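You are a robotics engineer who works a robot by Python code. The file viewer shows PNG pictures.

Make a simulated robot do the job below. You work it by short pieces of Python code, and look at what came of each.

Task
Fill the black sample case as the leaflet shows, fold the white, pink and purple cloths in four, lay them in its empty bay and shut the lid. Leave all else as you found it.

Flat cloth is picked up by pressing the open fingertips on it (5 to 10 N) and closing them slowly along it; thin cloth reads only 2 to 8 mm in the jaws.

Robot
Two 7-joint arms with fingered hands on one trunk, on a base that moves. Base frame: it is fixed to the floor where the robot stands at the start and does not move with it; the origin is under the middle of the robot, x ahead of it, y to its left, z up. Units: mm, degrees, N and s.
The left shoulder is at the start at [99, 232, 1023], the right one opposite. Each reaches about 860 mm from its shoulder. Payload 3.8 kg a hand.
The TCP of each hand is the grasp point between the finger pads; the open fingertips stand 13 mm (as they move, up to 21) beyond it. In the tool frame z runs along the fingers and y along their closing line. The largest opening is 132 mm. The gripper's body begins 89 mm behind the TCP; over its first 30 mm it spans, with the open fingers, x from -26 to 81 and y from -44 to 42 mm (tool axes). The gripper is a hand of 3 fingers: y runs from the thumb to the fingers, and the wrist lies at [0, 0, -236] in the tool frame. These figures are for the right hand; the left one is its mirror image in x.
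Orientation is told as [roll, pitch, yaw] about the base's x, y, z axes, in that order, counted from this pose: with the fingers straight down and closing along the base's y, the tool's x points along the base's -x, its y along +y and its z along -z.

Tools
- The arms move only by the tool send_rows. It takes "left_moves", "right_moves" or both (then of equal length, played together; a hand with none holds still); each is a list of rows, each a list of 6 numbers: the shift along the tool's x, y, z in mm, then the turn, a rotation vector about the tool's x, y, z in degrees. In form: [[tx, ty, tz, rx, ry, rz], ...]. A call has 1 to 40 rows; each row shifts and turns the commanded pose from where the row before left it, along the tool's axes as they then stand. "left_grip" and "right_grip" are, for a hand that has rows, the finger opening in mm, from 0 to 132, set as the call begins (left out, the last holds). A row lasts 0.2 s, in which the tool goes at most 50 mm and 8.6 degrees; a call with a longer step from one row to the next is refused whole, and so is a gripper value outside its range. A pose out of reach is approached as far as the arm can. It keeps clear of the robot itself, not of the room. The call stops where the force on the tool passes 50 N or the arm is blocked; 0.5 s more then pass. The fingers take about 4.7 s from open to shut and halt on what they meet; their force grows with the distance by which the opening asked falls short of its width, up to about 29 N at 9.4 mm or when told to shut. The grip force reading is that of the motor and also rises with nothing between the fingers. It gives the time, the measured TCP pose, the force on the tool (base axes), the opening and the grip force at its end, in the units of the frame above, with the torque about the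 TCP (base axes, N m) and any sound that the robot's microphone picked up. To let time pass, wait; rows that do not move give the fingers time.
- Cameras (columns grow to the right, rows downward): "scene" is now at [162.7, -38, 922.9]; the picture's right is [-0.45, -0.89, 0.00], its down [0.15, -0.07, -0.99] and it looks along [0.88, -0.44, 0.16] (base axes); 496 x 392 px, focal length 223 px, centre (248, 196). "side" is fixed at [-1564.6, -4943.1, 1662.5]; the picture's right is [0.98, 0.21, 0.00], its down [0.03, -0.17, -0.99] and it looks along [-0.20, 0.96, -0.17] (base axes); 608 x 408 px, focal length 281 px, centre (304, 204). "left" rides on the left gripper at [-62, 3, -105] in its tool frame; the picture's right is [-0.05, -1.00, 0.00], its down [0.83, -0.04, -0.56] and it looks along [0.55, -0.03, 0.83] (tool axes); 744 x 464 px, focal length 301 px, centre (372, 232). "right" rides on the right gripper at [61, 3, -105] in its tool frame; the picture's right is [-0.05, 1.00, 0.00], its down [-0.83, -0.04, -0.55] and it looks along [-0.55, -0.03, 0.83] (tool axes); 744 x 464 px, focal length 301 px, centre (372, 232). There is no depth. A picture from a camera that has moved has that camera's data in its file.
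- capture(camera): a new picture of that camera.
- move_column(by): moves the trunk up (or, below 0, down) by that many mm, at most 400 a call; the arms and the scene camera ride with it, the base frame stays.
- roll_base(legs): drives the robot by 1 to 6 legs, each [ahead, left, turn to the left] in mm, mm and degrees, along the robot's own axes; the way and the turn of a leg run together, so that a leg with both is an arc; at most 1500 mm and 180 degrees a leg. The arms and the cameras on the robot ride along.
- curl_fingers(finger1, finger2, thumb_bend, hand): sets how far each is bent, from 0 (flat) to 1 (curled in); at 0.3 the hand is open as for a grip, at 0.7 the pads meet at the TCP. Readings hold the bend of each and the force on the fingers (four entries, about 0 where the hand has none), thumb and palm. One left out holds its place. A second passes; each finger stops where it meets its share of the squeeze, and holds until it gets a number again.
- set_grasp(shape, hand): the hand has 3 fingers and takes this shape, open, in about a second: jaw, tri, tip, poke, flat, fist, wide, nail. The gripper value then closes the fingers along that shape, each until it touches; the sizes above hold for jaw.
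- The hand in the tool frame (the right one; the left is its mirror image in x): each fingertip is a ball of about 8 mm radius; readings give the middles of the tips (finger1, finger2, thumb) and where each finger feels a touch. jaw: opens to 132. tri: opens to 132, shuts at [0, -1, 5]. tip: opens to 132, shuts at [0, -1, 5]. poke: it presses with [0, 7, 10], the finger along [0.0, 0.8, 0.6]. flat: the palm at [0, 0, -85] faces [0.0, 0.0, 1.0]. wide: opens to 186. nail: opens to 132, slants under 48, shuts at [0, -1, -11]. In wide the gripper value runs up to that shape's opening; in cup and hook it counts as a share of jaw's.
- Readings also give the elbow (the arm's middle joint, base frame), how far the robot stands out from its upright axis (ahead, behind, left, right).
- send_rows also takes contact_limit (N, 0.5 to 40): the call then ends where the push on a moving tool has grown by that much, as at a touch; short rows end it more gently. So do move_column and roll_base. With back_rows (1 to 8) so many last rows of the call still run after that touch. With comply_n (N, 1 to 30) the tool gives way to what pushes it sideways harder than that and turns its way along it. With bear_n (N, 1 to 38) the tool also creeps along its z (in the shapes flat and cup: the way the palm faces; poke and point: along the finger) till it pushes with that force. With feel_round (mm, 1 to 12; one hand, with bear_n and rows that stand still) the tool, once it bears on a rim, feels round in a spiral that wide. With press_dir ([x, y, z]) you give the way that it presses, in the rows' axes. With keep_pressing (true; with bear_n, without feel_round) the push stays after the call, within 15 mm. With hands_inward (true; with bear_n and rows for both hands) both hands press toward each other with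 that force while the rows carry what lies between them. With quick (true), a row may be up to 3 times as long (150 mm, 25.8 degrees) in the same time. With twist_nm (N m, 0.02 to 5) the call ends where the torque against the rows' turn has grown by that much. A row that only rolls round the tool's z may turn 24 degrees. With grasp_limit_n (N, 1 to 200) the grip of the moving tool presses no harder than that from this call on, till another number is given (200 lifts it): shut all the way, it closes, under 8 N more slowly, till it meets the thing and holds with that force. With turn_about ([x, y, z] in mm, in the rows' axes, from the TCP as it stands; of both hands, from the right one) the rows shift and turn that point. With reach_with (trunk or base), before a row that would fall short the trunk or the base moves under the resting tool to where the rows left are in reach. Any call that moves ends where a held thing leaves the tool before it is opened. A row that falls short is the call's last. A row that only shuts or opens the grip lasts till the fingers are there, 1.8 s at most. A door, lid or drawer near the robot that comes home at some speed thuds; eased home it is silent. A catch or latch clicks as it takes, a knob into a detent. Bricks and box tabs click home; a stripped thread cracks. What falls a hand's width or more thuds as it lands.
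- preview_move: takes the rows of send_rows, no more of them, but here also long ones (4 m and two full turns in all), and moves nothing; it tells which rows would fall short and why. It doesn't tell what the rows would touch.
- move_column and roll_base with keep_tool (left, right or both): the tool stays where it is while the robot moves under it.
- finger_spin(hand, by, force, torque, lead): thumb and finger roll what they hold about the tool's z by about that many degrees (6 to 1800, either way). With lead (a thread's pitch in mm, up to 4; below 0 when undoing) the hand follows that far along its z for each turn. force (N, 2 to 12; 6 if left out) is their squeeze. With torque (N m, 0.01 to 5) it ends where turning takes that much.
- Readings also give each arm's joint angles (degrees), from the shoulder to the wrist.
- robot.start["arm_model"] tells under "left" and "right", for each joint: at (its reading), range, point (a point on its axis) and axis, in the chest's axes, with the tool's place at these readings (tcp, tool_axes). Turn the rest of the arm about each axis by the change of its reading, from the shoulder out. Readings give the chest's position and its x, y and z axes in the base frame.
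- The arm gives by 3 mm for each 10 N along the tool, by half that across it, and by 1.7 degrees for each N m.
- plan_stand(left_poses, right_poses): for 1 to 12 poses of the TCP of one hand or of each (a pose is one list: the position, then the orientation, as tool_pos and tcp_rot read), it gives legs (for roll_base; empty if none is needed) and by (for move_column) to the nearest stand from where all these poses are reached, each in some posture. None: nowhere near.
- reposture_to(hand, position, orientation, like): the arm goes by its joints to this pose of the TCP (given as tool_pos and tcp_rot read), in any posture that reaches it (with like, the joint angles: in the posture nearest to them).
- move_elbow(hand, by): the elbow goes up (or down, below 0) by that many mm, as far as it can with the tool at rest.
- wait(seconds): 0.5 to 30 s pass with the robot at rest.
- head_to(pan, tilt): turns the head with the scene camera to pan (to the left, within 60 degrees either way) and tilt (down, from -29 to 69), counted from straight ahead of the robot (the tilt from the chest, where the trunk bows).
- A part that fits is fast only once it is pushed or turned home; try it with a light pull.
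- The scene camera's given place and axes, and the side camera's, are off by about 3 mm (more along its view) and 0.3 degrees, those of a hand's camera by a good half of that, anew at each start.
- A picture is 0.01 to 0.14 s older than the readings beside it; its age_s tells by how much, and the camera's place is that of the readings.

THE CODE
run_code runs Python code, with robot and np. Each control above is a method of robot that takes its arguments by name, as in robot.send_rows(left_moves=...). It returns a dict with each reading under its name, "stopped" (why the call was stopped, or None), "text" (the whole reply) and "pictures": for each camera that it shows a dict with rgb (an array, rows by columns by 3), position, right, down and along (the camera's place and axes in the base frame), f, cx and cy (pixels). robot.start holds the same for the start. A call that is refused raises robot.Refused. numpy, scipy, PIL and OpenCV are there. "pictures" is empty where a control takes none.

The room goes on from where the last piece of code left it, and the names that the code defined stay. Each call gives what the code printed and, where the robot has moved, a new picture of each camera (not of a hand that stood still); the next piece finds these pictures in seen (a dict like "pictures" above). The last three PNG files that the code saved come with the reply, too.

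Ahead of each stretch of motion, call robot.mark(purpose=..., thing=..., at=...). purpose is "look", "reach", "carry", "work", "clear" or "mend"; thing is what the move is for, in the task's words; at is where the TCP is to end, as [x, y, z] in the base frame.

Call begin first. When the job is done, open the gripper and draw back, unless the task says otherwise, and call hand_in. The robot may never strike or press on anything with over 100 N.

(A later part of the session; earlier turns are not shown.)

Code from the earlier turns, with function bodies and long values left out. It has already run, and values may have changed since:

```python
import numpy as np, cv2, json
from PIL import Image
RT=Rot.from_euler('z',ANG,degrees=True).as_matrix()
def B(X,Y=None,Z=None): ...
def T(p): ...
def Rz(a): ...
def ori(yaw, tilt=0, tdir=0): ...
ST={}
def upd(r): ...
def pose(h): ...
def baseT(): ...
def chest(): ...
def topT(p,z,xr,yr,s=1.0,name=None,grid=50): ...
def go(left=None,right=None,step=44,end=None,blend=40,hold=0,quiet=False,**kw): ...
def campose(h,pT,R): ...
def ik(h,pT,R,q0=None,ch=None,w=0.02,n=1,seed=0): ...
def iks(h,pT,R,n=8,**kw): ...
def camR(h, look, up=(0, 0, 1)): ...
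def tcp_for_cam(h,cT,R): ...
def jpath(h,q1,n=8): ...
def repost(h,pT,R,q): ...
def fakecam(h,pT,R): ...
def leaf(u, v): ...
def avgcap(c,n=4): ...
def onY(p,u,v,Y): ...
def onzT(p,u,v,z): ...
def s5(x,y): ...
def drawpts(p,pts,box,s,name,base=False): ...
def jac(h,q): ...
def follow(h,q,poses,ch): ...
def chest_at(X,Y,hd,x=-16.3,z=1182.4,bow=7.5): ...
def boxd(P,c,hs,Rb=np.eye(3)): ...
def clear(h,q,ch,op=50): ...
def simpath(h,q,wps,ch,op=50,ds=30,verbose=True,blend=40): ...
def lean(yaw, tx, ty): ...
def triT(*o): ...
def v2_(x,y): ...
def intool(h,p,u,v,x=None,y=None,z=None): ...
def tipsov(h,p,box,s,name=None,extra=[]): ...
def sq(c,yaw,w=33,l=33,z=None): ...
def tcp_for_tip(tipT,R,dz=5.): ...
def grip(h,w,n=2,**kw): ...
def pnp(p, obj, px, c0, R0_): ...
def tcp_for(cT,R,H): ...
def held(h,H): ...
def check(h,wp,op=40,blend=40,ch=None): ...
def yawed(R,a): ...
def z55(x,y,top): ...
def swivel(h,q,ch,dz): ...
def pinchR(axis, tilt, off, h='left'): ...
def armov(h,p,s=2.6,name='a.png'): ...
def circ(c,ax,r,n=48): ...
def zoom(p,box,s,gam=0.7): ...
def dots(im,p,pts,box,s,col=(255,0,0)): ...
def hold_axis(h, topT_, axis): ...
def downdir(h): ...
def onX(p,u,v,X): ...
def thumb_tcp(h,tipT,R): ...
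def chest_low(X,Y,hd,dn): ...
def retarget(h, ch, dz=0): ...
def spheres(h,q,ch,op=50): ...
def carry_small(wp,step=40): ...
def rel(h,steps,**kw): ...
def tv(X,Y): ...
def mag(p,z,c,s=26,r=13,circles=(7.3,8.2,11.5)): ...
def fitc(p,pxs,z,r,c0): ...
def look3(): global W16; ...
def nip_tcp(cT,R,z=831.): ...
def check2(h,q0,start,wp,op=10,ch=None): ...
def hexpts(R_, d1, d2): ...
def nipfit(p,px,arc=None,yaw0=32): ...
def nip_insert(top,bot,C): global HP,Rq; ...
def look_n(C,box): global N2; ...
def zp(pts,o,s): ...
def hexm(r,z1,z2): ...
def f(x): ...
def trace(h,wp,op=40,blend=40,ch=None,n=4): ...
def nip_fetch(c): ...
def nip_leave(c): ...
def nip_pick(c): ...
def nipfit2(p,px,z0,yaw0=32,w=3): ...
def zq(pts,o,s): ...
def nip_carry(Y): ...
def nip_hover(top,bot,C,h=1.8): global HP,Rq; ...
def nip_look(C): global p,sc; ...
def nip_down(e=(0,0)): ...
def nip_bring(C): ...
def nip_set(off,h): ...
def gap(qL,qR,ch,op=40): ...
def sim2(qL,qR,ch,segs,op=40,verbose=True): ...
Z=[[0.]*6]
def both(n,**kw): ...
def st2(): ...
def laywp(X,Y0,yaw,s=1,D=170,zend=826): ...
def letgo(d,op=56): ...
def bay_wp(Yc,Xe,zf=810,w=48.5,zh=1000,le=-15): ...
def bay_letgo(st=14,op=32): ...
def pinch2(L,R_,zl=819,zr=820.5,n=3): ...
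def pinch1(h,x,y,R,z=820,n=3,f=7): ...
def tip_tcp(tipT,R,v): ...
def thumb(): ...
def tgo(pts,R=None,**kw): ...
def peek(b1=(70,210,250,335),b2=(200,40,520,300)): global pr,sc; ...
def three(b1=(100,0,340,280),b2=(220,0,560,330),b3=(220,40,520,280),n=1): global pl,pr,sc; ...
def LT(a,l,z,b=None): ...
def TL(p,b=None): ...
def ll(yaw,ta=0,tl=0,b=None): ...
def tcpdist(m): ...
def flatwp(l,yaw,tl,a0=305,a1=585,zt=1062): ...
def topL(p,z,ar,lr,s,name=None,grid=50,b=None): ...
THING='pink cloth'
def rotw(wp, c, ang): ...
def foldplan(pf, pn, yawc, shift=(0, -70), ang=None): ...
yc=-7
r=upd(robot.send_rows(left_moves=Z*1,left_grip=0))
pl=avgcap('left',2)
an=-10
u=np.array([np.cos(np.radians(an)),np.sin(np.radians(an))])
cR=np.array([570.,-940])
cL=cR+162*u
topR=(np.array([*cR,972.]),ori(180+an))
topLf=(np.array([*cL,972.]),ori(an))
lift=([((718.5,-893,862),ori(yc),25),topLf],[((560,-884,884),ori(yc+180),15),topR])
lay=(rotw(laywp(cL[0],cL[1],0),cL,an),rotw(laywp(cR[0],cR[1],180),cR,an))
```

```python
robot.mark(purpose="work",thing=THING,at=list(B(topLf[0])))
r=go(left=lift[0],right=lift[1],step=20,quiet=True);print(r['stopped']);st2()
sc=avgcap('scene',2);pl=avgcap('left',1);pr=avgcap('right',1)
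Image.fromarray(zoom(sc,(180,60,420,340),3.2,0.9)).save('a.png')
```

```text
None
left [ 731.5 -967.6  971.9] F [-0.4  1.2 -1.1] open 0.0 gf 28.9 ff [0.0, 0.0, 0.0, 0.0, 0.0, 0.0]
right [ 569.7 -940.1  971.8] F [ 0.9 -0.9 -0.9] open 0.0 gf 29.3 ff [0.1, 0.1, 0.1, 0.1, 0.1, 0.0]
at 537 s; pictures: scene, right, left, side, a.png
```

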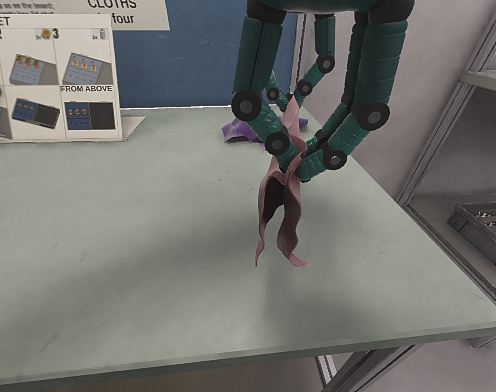

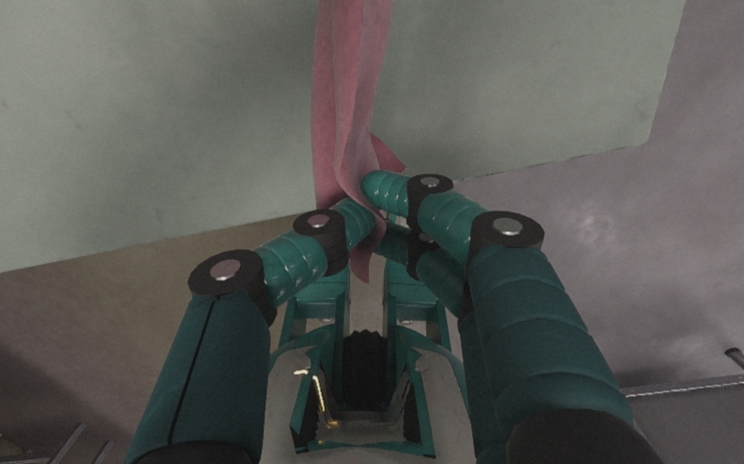

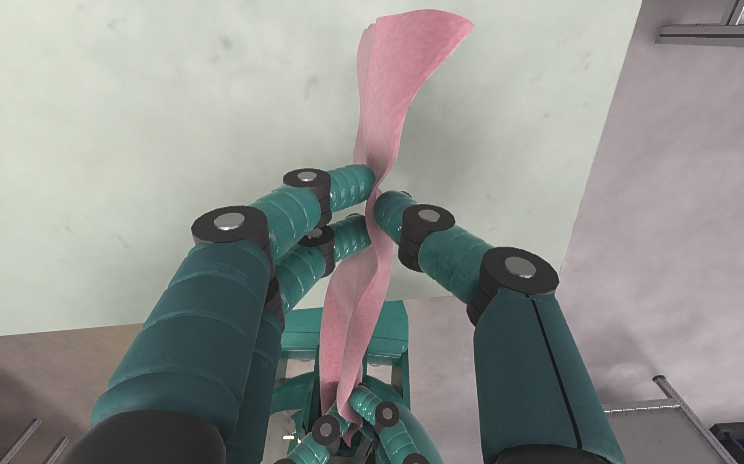

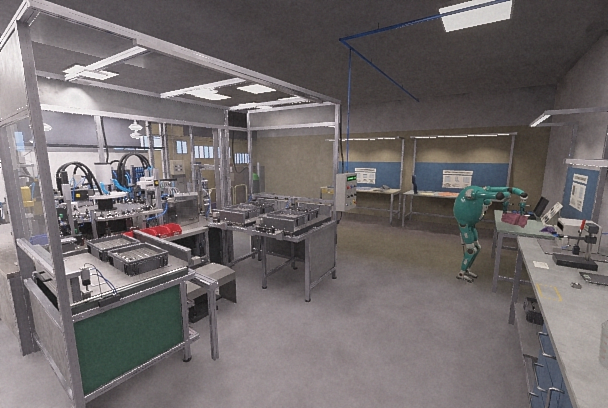

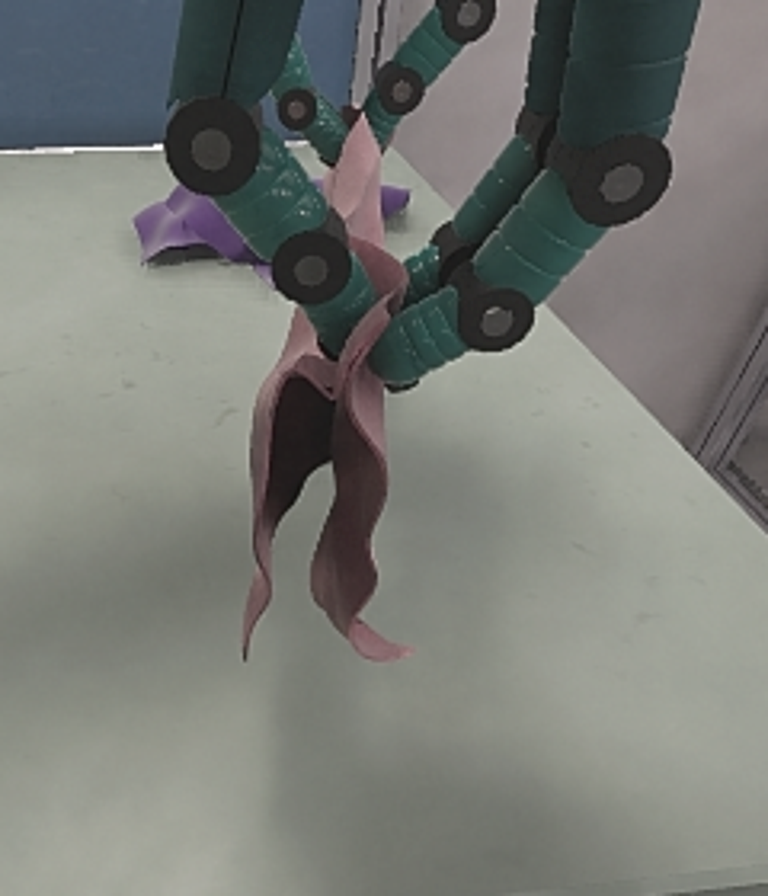

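```python
robot.mark(purpose="work",thing=THING,at=list(B(lay[0][-1][0])))
r=go(left=lay[0],right=lay[1],step=20,quiet=True);print(r['stopped']);st2()
sc=avgcap('scene',2);pl=avgcap('left',1);pr=avgcap('right',1)
topT(sc,806,(480,950),(-1100,-620),1.8,'c.png')
```

```text
None
left [ 757.8 -800.2  826.4] F [-0.3  1.2 -0.9] open 0.0 gf 28.9 ff [0.0, 0.0, 0.0, 0.1, 0.0, 0.0]
right [ 599.3 -773.   825.9] F [ 1.1 -1.  -0.8] open 0.0 gf 28.8 ff [0.0, 0.1, 0.1, 0.0, 0.1, 0.0]
at 541 s; pictures: scene, right, left, side, c.png
```

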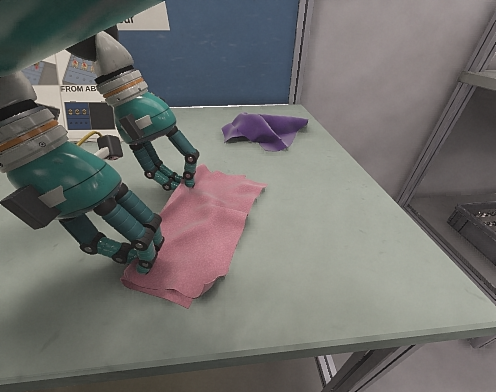

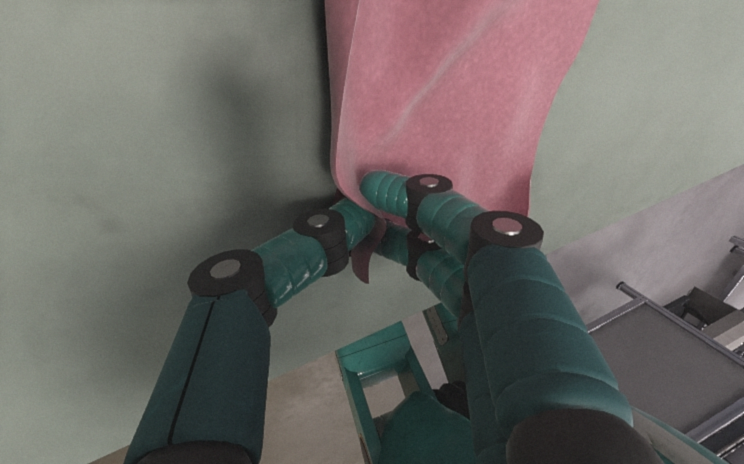

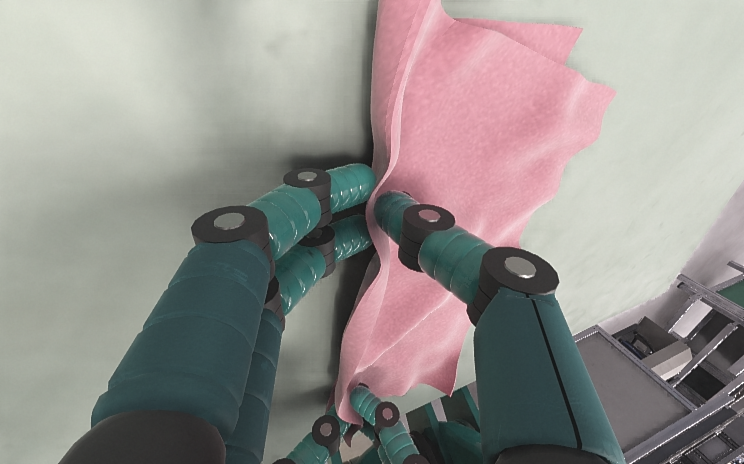

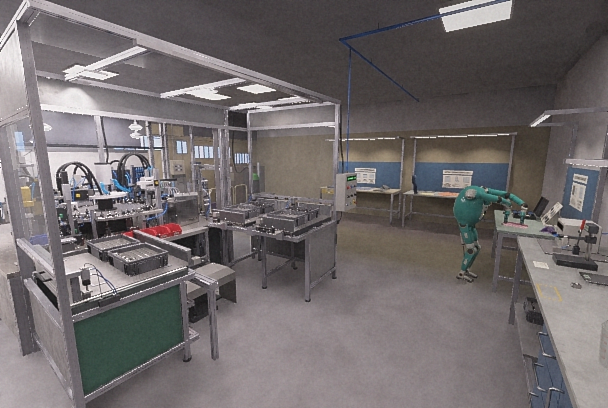

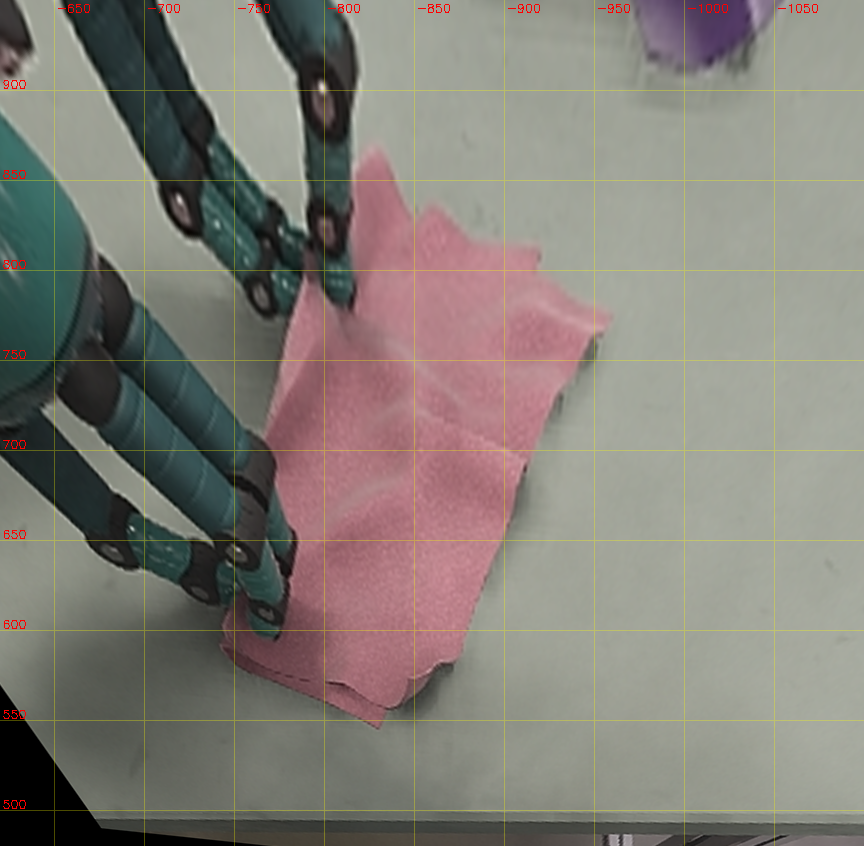

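```python
d=(0.174,0.985,0)
robot.mark(purpose="clear",thing=THING,at=list(B(T(pose('left')[0])+np.array(d)*27+(0,0,30))))
r=letgo(d,op=56);print(r['stopped']);st2()
sc=avgcap('scene',3);pl=avgcap('left',2);pr=avgcap('right',2)
topT(sc,806,(480,950),(-1050,-620),1.8,'c.png');topT(pl,804,(480,950),(-1050,-620),1.8,'b.png')
```

```text
None
left [ 761.9 -773.5  856. ] F [-0.3  1.  -1.4] open 56.4 gf 0.0 ff [0.1, 0.0, 0.0, 0.0, 0.1, 0.0]
right [ 603.6 -745.9  854.7] F [ 0.7 -0.9 -1.2] open 56.4 gf 0.0 ff [0.1, 0.0, 0.0, 0.1, 0.0, 0.0]
at 543 s; pictures: scene, right, left, side, c.png, b.png
```

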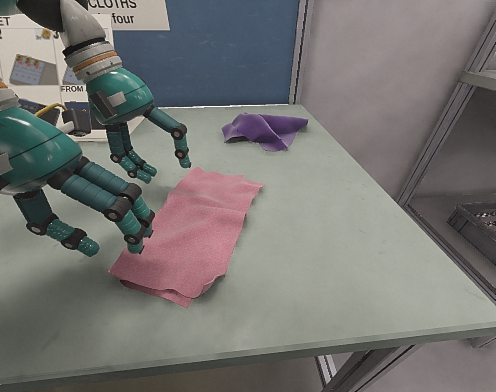

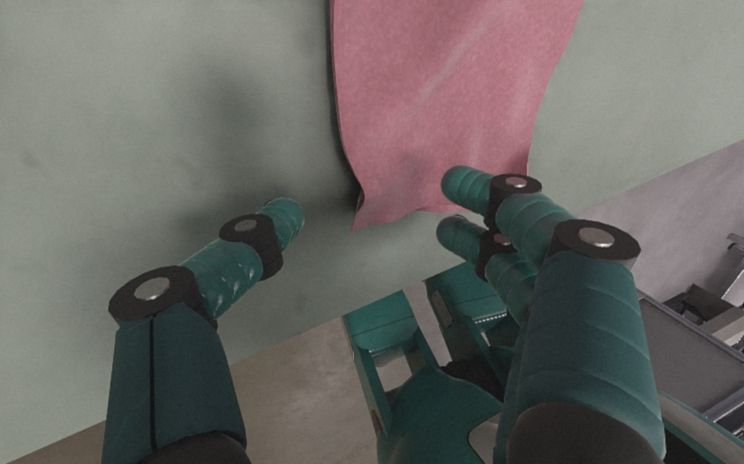

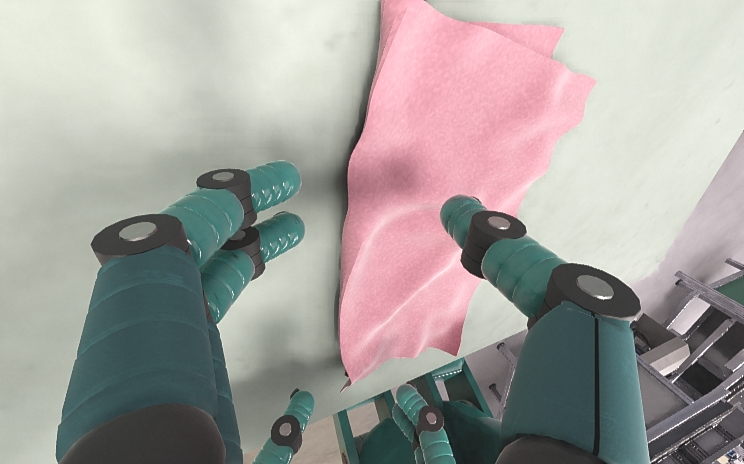

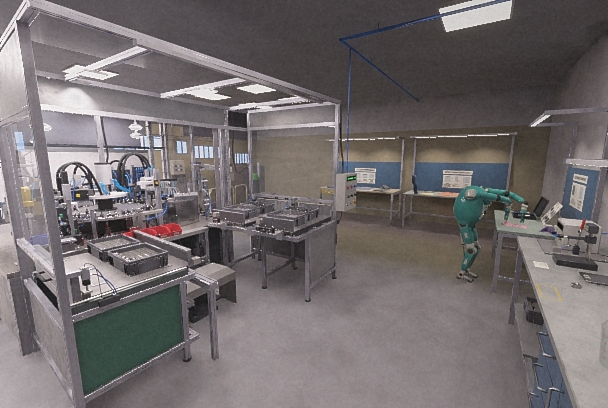

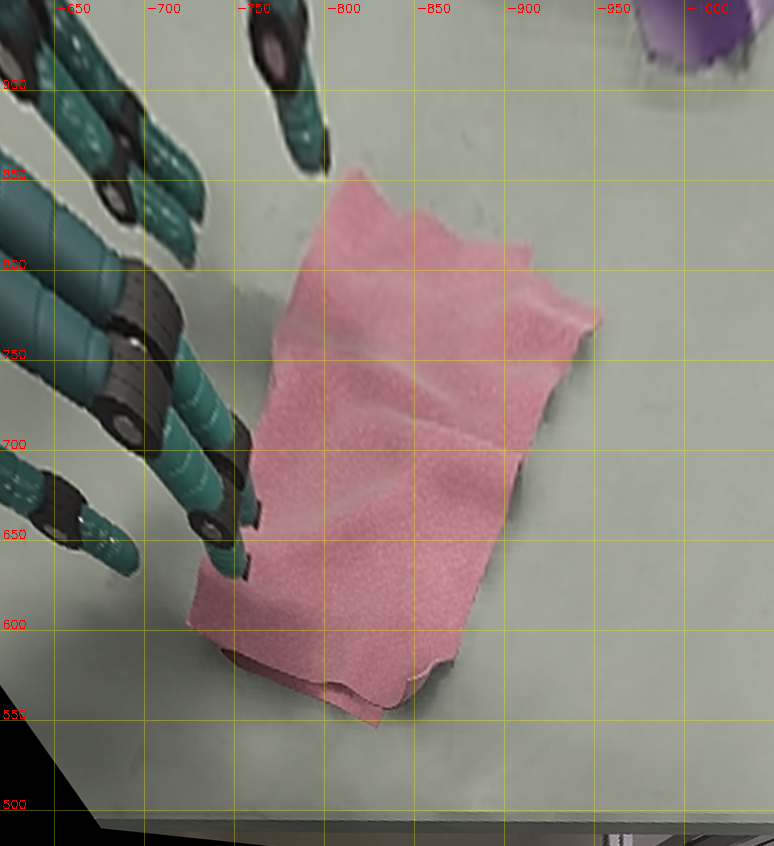

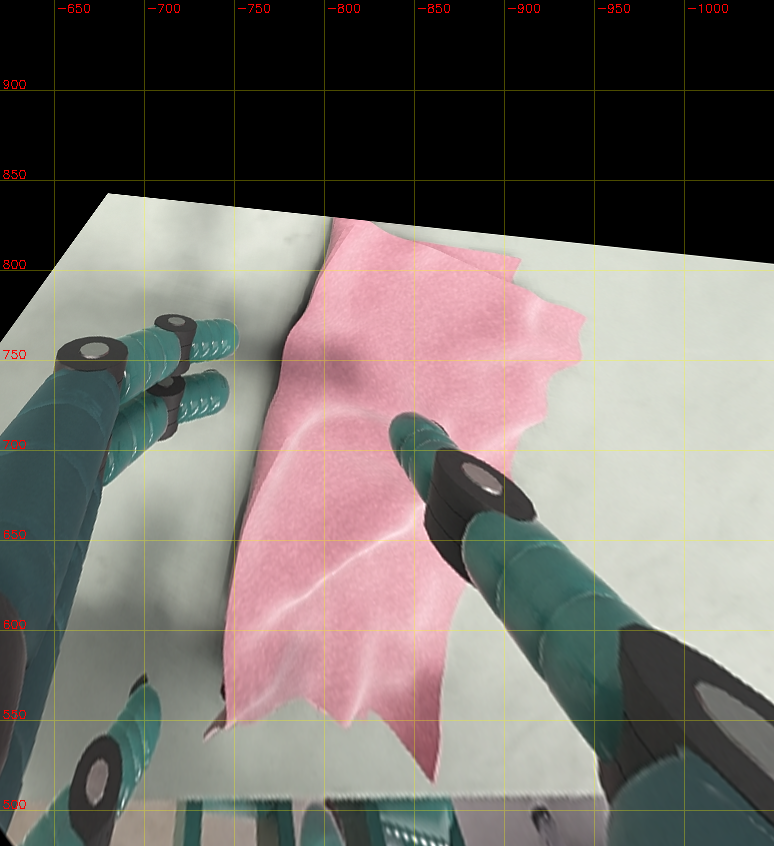

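```python
ya=-17.5
def ls(yaw,ta,tl,ang): return RT@Rz(ang)@RT.T@lean(yaw,ta,tl)
pL=np.array([716.,-780,815]);pR=np.array([694.,-859,815])
RL=ls(90,0,4.5,ya);RR=ls(90,0,-4.5,ya)
wl=[((770,-745,880),ls(40,0,10,ya),40),((pL[0],pL[1]+2,862),RL)]
wr=[((615,-830,885),ls(140,0,3,ya),40),((pR[0],pR[1]-4,862),RR)]
q0=sim2(ST['left_joint angles'],ST['right_joint angles'],chest(),[(wl,wr),([(pL,RL)],[(pR,RR)])],50)
```

```text
gap (37, 'fore', 'fore')
   l err 0 mg 44 (35, 'table', 'fing') q [ 83  59 -88 100 -89  67  54] elb [ 609 -501 1196]
   r err 0 mg 4 (34, 'table', 'fing') q [ 89  14 -81  69 -94  76  76] elb [  513 -1117  1151]
gap (36, 'palm', 'palm')
   l err 0 mg 46 (1, 'table', 'fing') q [ 79  55 -89  96 -92  63  54] elb [ 611 -511 1170]
   r err 0 mg 34 (1, 'table', 'fing') q [ 86  11 -83  64 -96  72  75] elb [  509 -1104  1124]
at 543 s; pictures: none, as the robot has not moved
```

```python
robot.mark(purpose="reach",thing=THING,at=list(B(pL)))
r=go(left=wl,right=wr,step=40,end=14,left_grip=50,right_grip=50,quiet=True);print(r['stopped']);st2()
sc=avgcap('scene',3);pl=avgcap('left',2);pr=avgcap('right',2)
def mk(im,pts,xr,yr,s):
    for p in pts: cv2.circle(im,(int((yr[1]-p[1])*s),int((xr[1]-p[0])*s)),4,(0,0,255),1)
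    return im
tips=[T(B(p)+R@np.array(v)) for p,R in((pL,RL),(pR,RR)) for v in((12,33,5),(-12,33,5),(0,-33,5))]
xr,yr=(520,880),(-1000,-680)
for p,n,z in((pl,'a.png',806),(pr,'b.png',806),(sc,'c.png',809)):
    Image.fromarray(mk(topT(p,z,xr,yr,2.4),tips,xr,yr,2.4)).save(n)
```

```text
None
left [ 716.3 -777.8  862.3] F [-0.2  0.3 -0.1] open 51.5 gf 0.0 ff [0.0, 0.0, 0.0, 0.1, 0.0, 0.0]
right [ 694.3 -863.3  863.1] F [ 0.6 -0.7 -1. ] open 50.8 gf 0.0 ff [0.0, 0.1, 0.0, 0.0, 0.1, 0.0]
at 547 s; pictures: scene, right, left, side, a.png, b.png, c.png
```

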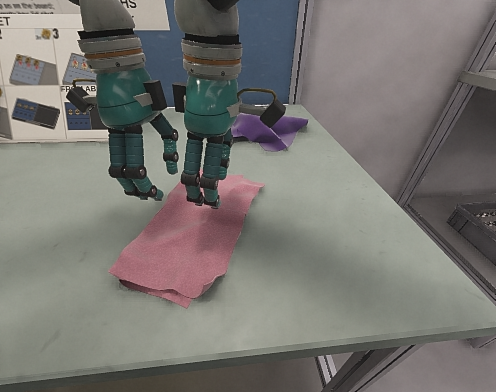

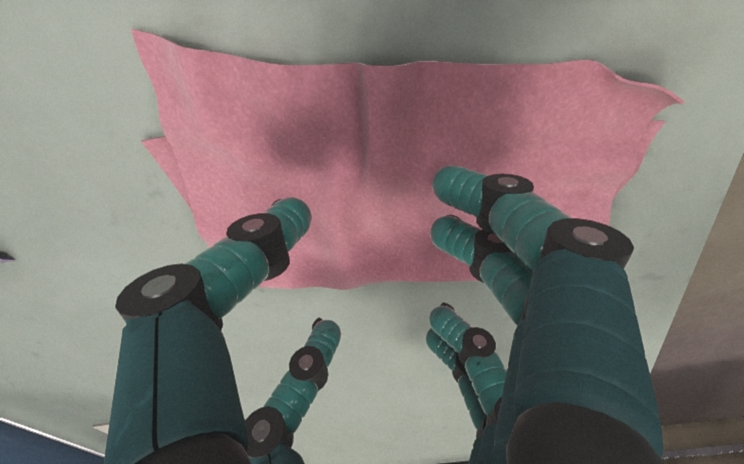

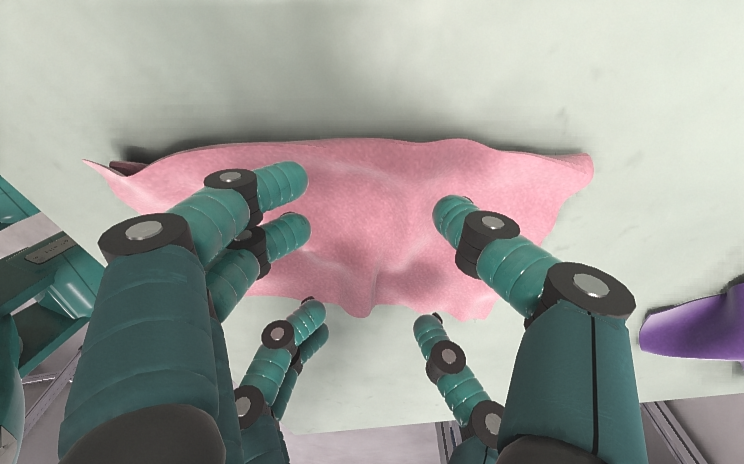

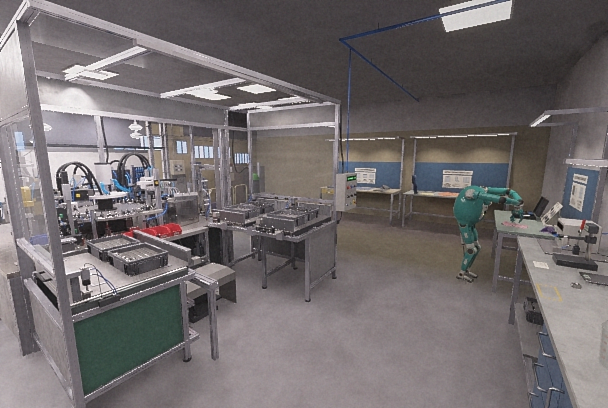

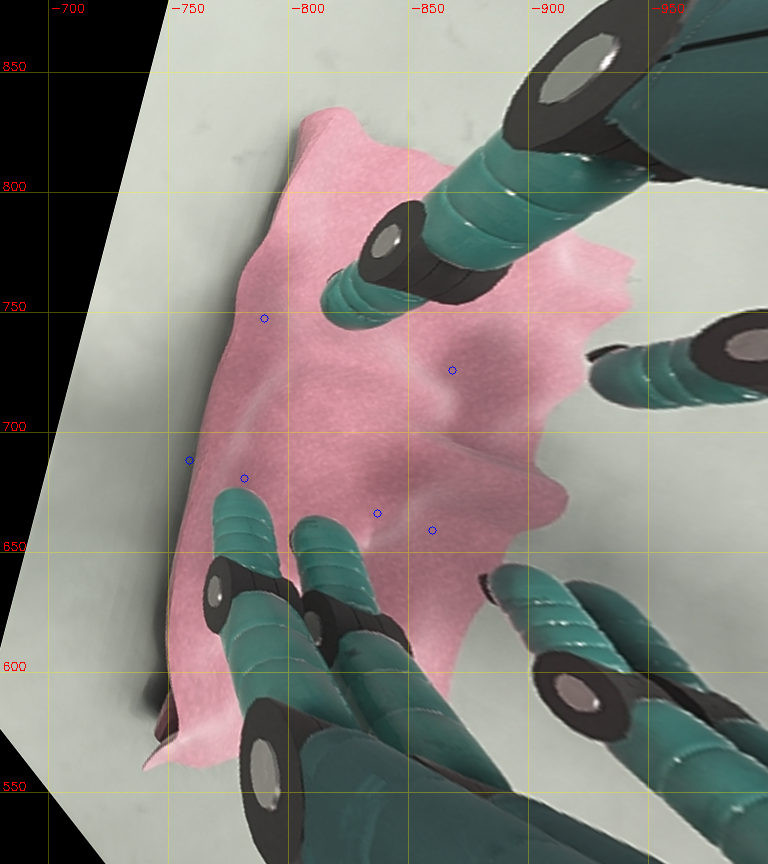

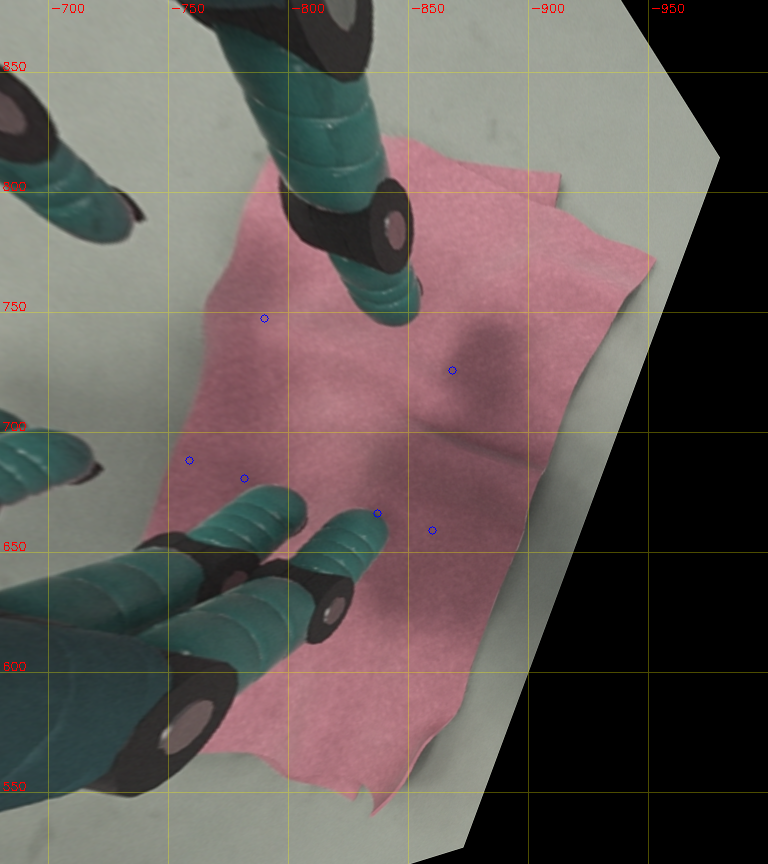

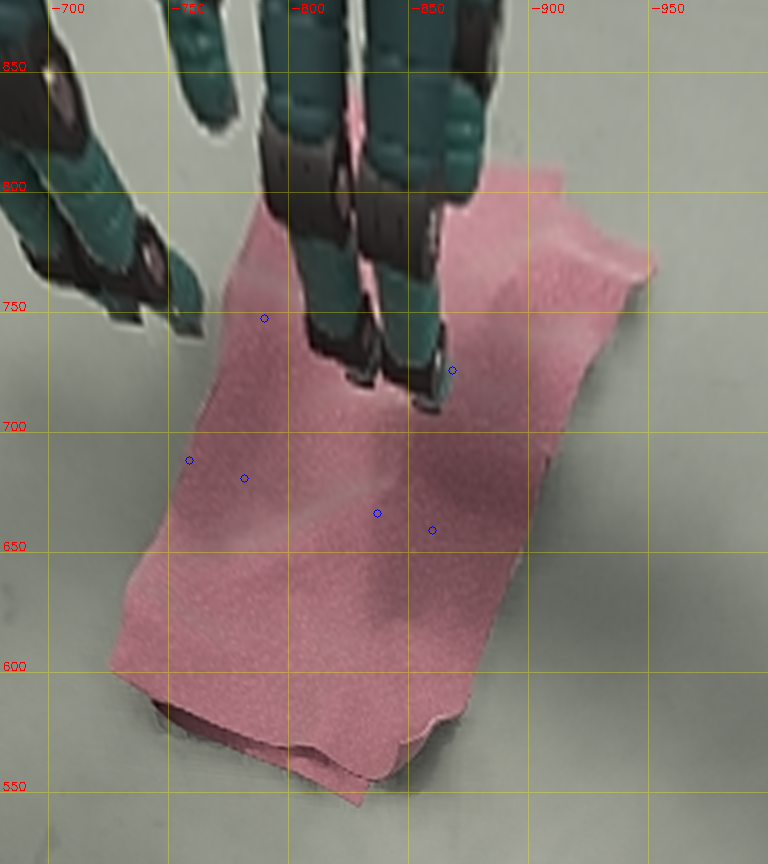

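```python
pL=np.array([716.,-783,815]);pR=np.array([695.,-860,815])
r=go(left=[((pL[0],pL[1],820),RL)],right=[((pR[0],pR[1],822),RR)],step=14,quiet=True);print(r['stopped']);st2()
robot.mark(purpose="work",thing=THING,at=list(B(pL)))
r=both(4,bear_n=8);st2()
pr=avgcap('right',1);pl=avgcap('left',1)
Image.fromarray(pr['rgb']).rotate(180).save('b.png');Image.fromarray(pl['rgb']).rotate(180).save('a.png')
```

```text
None
left [ 715.8 -783.4  819.7] F [-0.1  0.5  0.3] open 51.5 gf 0.0 ff [0.0, 0.0, 0.1, 0.1, 0.0, 0.0]
right [ 695.  -859.2  820.4] F [ 0.7 -0.7 -0.8] open 50.8 gf 0.1 ff [0.1, 0.1, 0.1, 0.1, 0.1, 0.1]
left [ 715.1 -783.4  814.1] F [-0.6  1.8 10.8] open 51.1 gf 0.2 ff [0.0, 0.0, 0.0, 0.1, 0.0, 0.0]
right [ 693.8 -858.6  816.7] F [-0.  -1.6 10.8] open 50.8 gf 0.1 ff [0.1, 0.1, 0.0, 0.0, 0.0, 0.1]
at 550 s; pictures: scene, right, left, side, b.png, a.png
```

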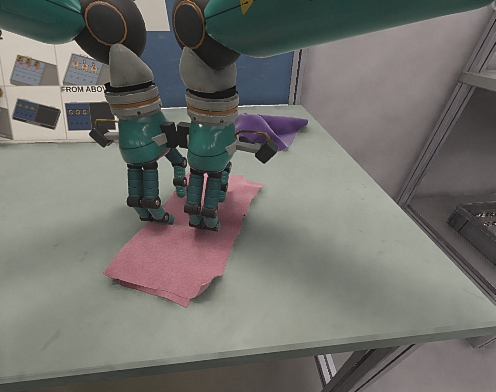

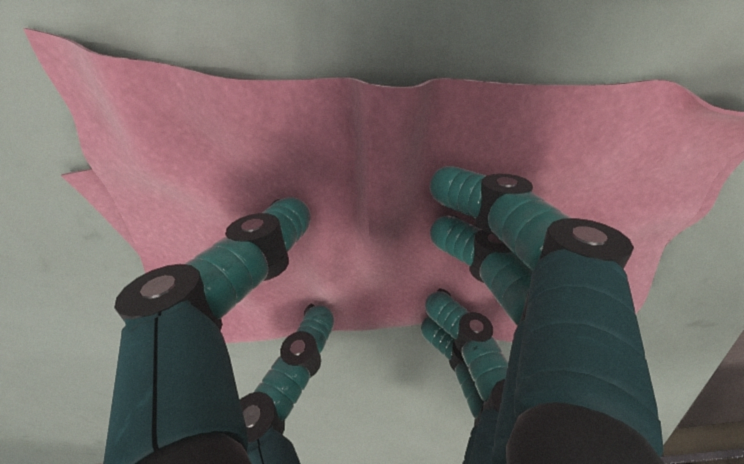

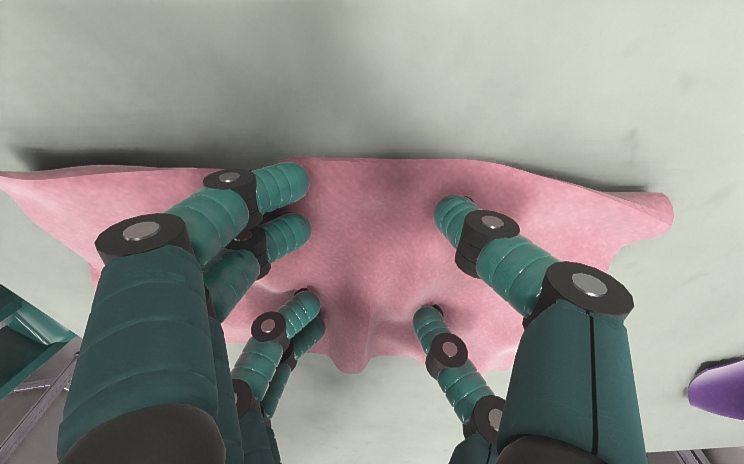

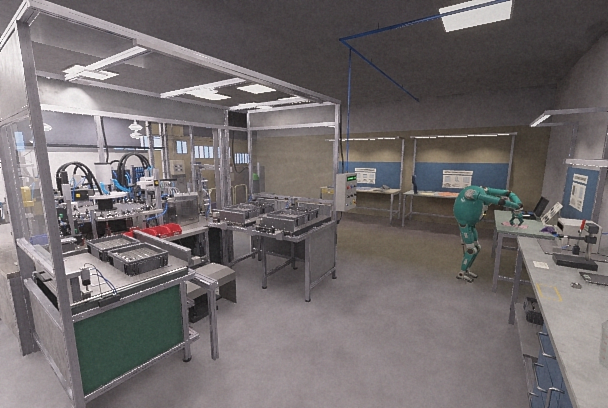

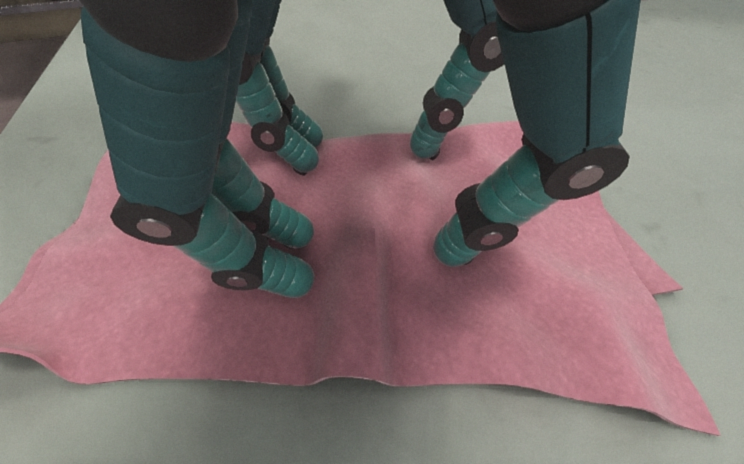

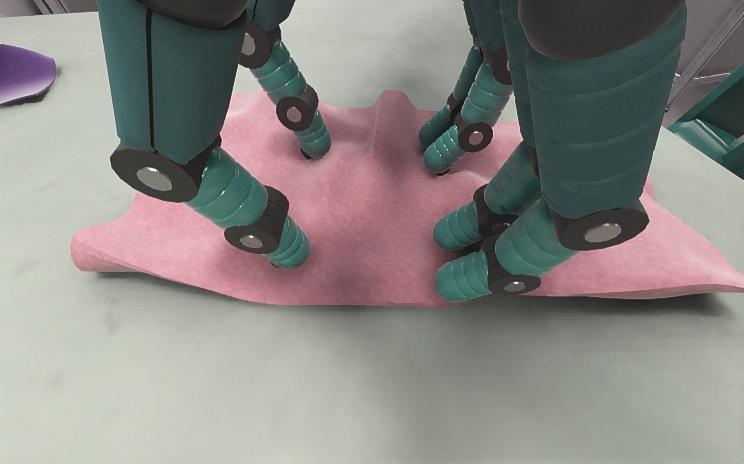

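```python
r=both(3,bear_n=8,left_grip=0,right_grip=0);print(r['stopped'],r['t']);st2();print(ST['left_fingertips'],ST['right_fingertips'])
pr=avgcap('right',1);pl=avgcap('left',1)
Image.fromarray(zoom(pr,(200,40,540,380),2.6,0.9)).rotate(180).save('b.png');Image.fromarray(zoom(pl,(200,100,540,420),2.6,1.2)).rotate(180).save('a.png')
```

```text
None 554.4
left [ 714.7 -785.6  813.6] F [-1.9 -1.1  8.7] open 8.1 gf 29.2 ff [0.0, 0.1, 0.0, 0.0, 0.0, 0.1]
right [ 695.4 -858.2  816.4] F [ 1.1 -0.2  9.6] open 3.7 gf 29.3 ff [0.1, 0.0, 0.1, 0.0, 0.0, 0.1]
[[-11.6, 21.2, 3.0], [12.0, 12.6, 3.9], [0.1, 1.1, 0.4]] [[13.0, 18.4, 2.2], [-11.7, 9.1, 6.2], [-0.8, -2.9, 2.8]]
at 554 s; pictures: scene, right, left, side, b.png, a.png
```

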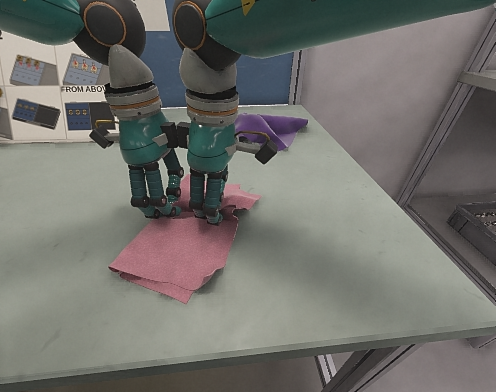

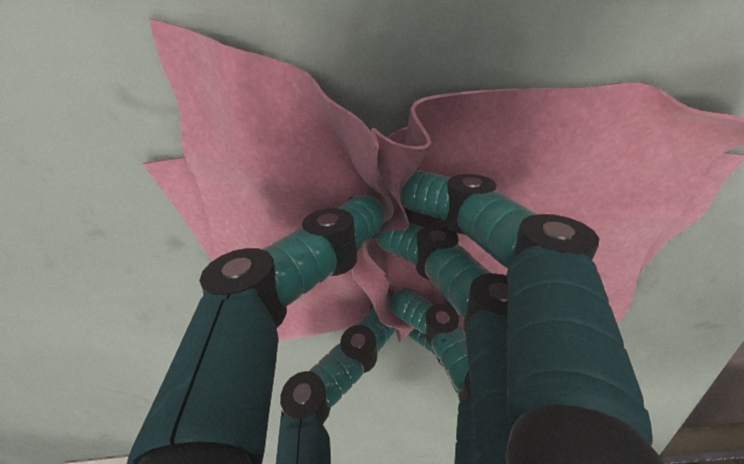

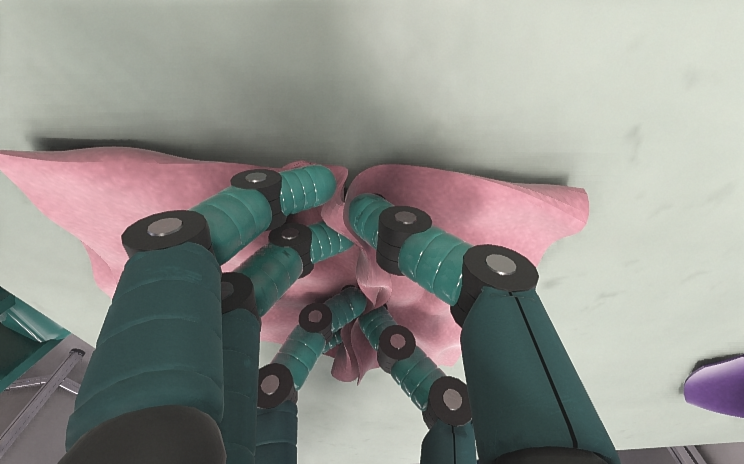

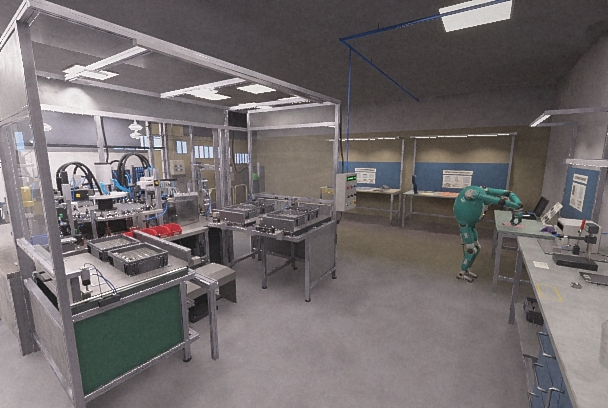

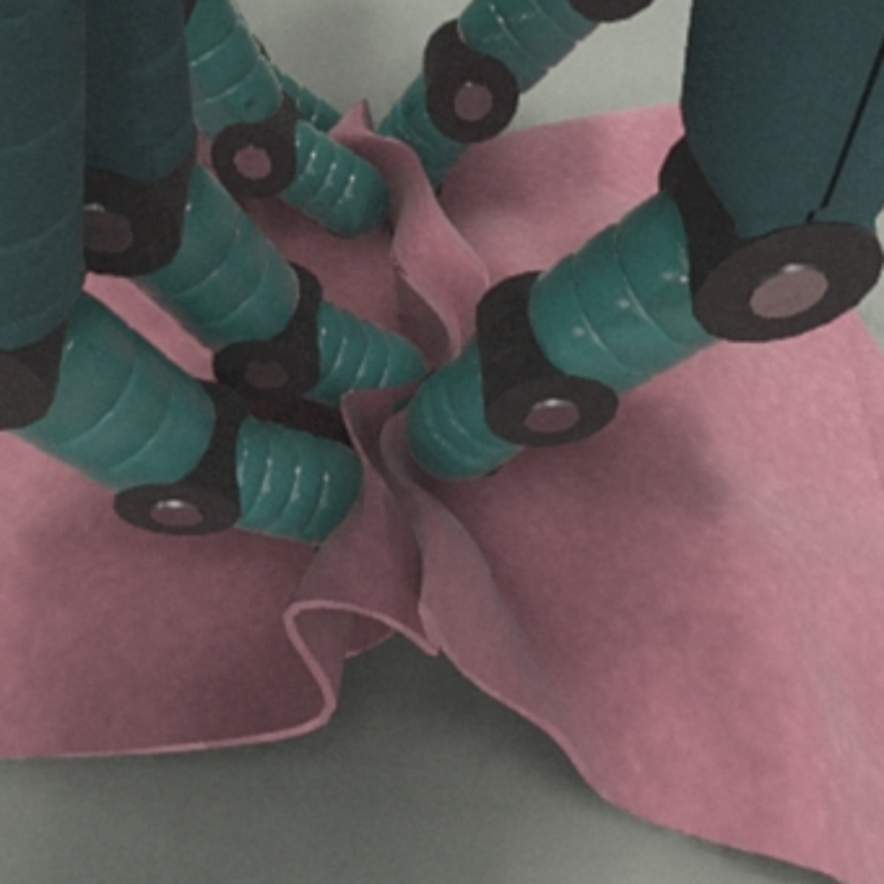

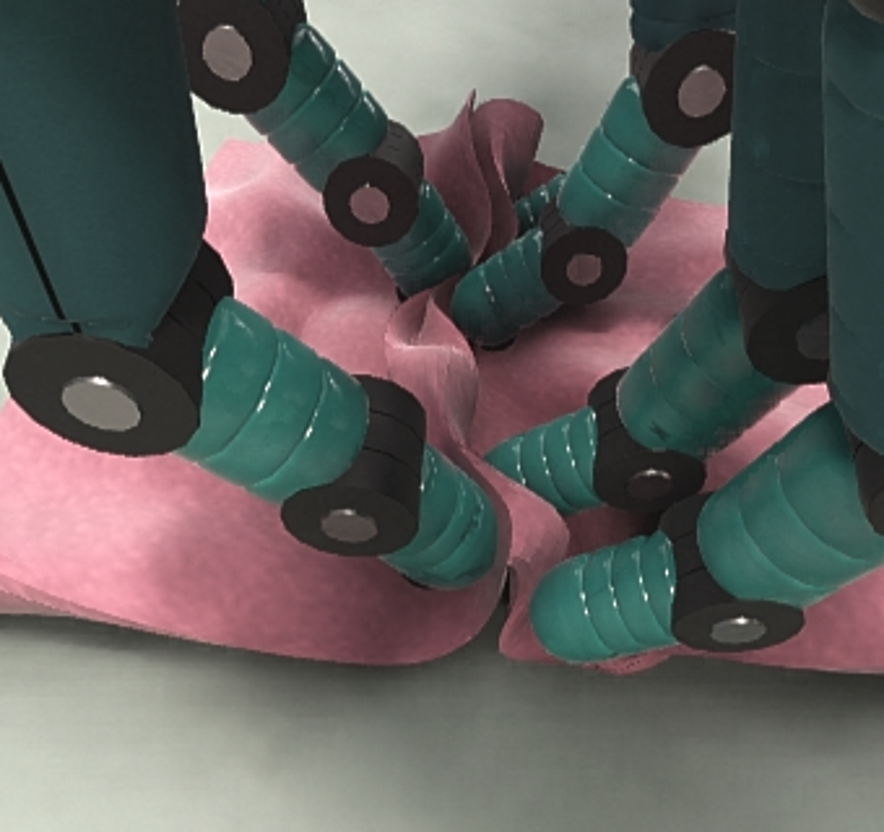

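```python
p0L=T(pose('left')[0]);p0R=T(pose('right')[0]);print(np.linalg.norm(p0L-p0R))
c0=(p0L+p0R)/2;hb=baseT()[2];vv=np.array([-np.sin(np.radians(hb)),np.cos(np.radians(hb)),0])
w2=38.5
cT=np.array([c0[0]-12,c0[1]-25,1000.])
wl=[(p0L+(0,0,14),RL,8),(p0L+(0,0,70),RL,30),(cT+vv*w2,ls(90,0,4.5,hb))]
wr=[(p0R+(0,0,11),RR,8),(p0R+(0,0,67),RR,30),(cT-vv*w2,ls(90,0,-4.5,hb))]
sim2(ST['left_joint angles'],ST['right_joint angles'],chest(),[(wl,wr)],10)
robot.mark(purpose="work",thing=THING,at=list(B(wl[-1][0])))
r=go(left=wl,right=wr,step=20,quiet=True);print(r['stopped']);st2();print(ST['left_fingertips'],ST['right_fingertips'])
sc=avgcap('scene',2);pl=avgcap('left',1);pr=avgcap('right',1)
Image.fromarray(zoom(sc,(110,20,310,240),4,0.9)).save('c.png')
Image.fromarray(zoom(pr,(200,0,540,380),2.4,0.9)).rotate(180).save('b.png');Image.fromarray(zoom(pl,(200,60,540,420),2.4,1.2)).rotate(180).save('a.png')
```

```text
75.13966994870279
gap (29, 'palm', 'palm')
   l err 0 mg 35 (23, 'table', 'fing') q [ 96  61 -81 103 -78  80  61] elb [ 605 -512 1262]
   r err 0 mg 28 (26, 'table', 'fing') q [ 99  23 -73  78 -85  87  75] elb [  510 -1148  1227]
None
left [ 702.5 -808.7  996.3] F [-0.8 -2.7 -1. ] open 5.9 gf 29.1 ff [0.0, 0.1, 0.0, 0.0, 0.0, 0.0]
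right [ 683.9 -882.5  996.2] F [ 0.9  2.3 -0.7] open 3.1 gf 29.5 ff [0.0, 0.0, 0.0, 0.0, 0.0, 0.1]
[[-11.8, 17.7, 1.8], [11.7, 13.3, 4.0], [0.3, 2.1, 1.4]] [[12.0, 17.2, 1.8], [-11.7, 9.1, 6.2], [-0.8, -2.9, 2.8]]
at 558 s; pictures: scene, right, left, side, c.png, b.png, a.png
```

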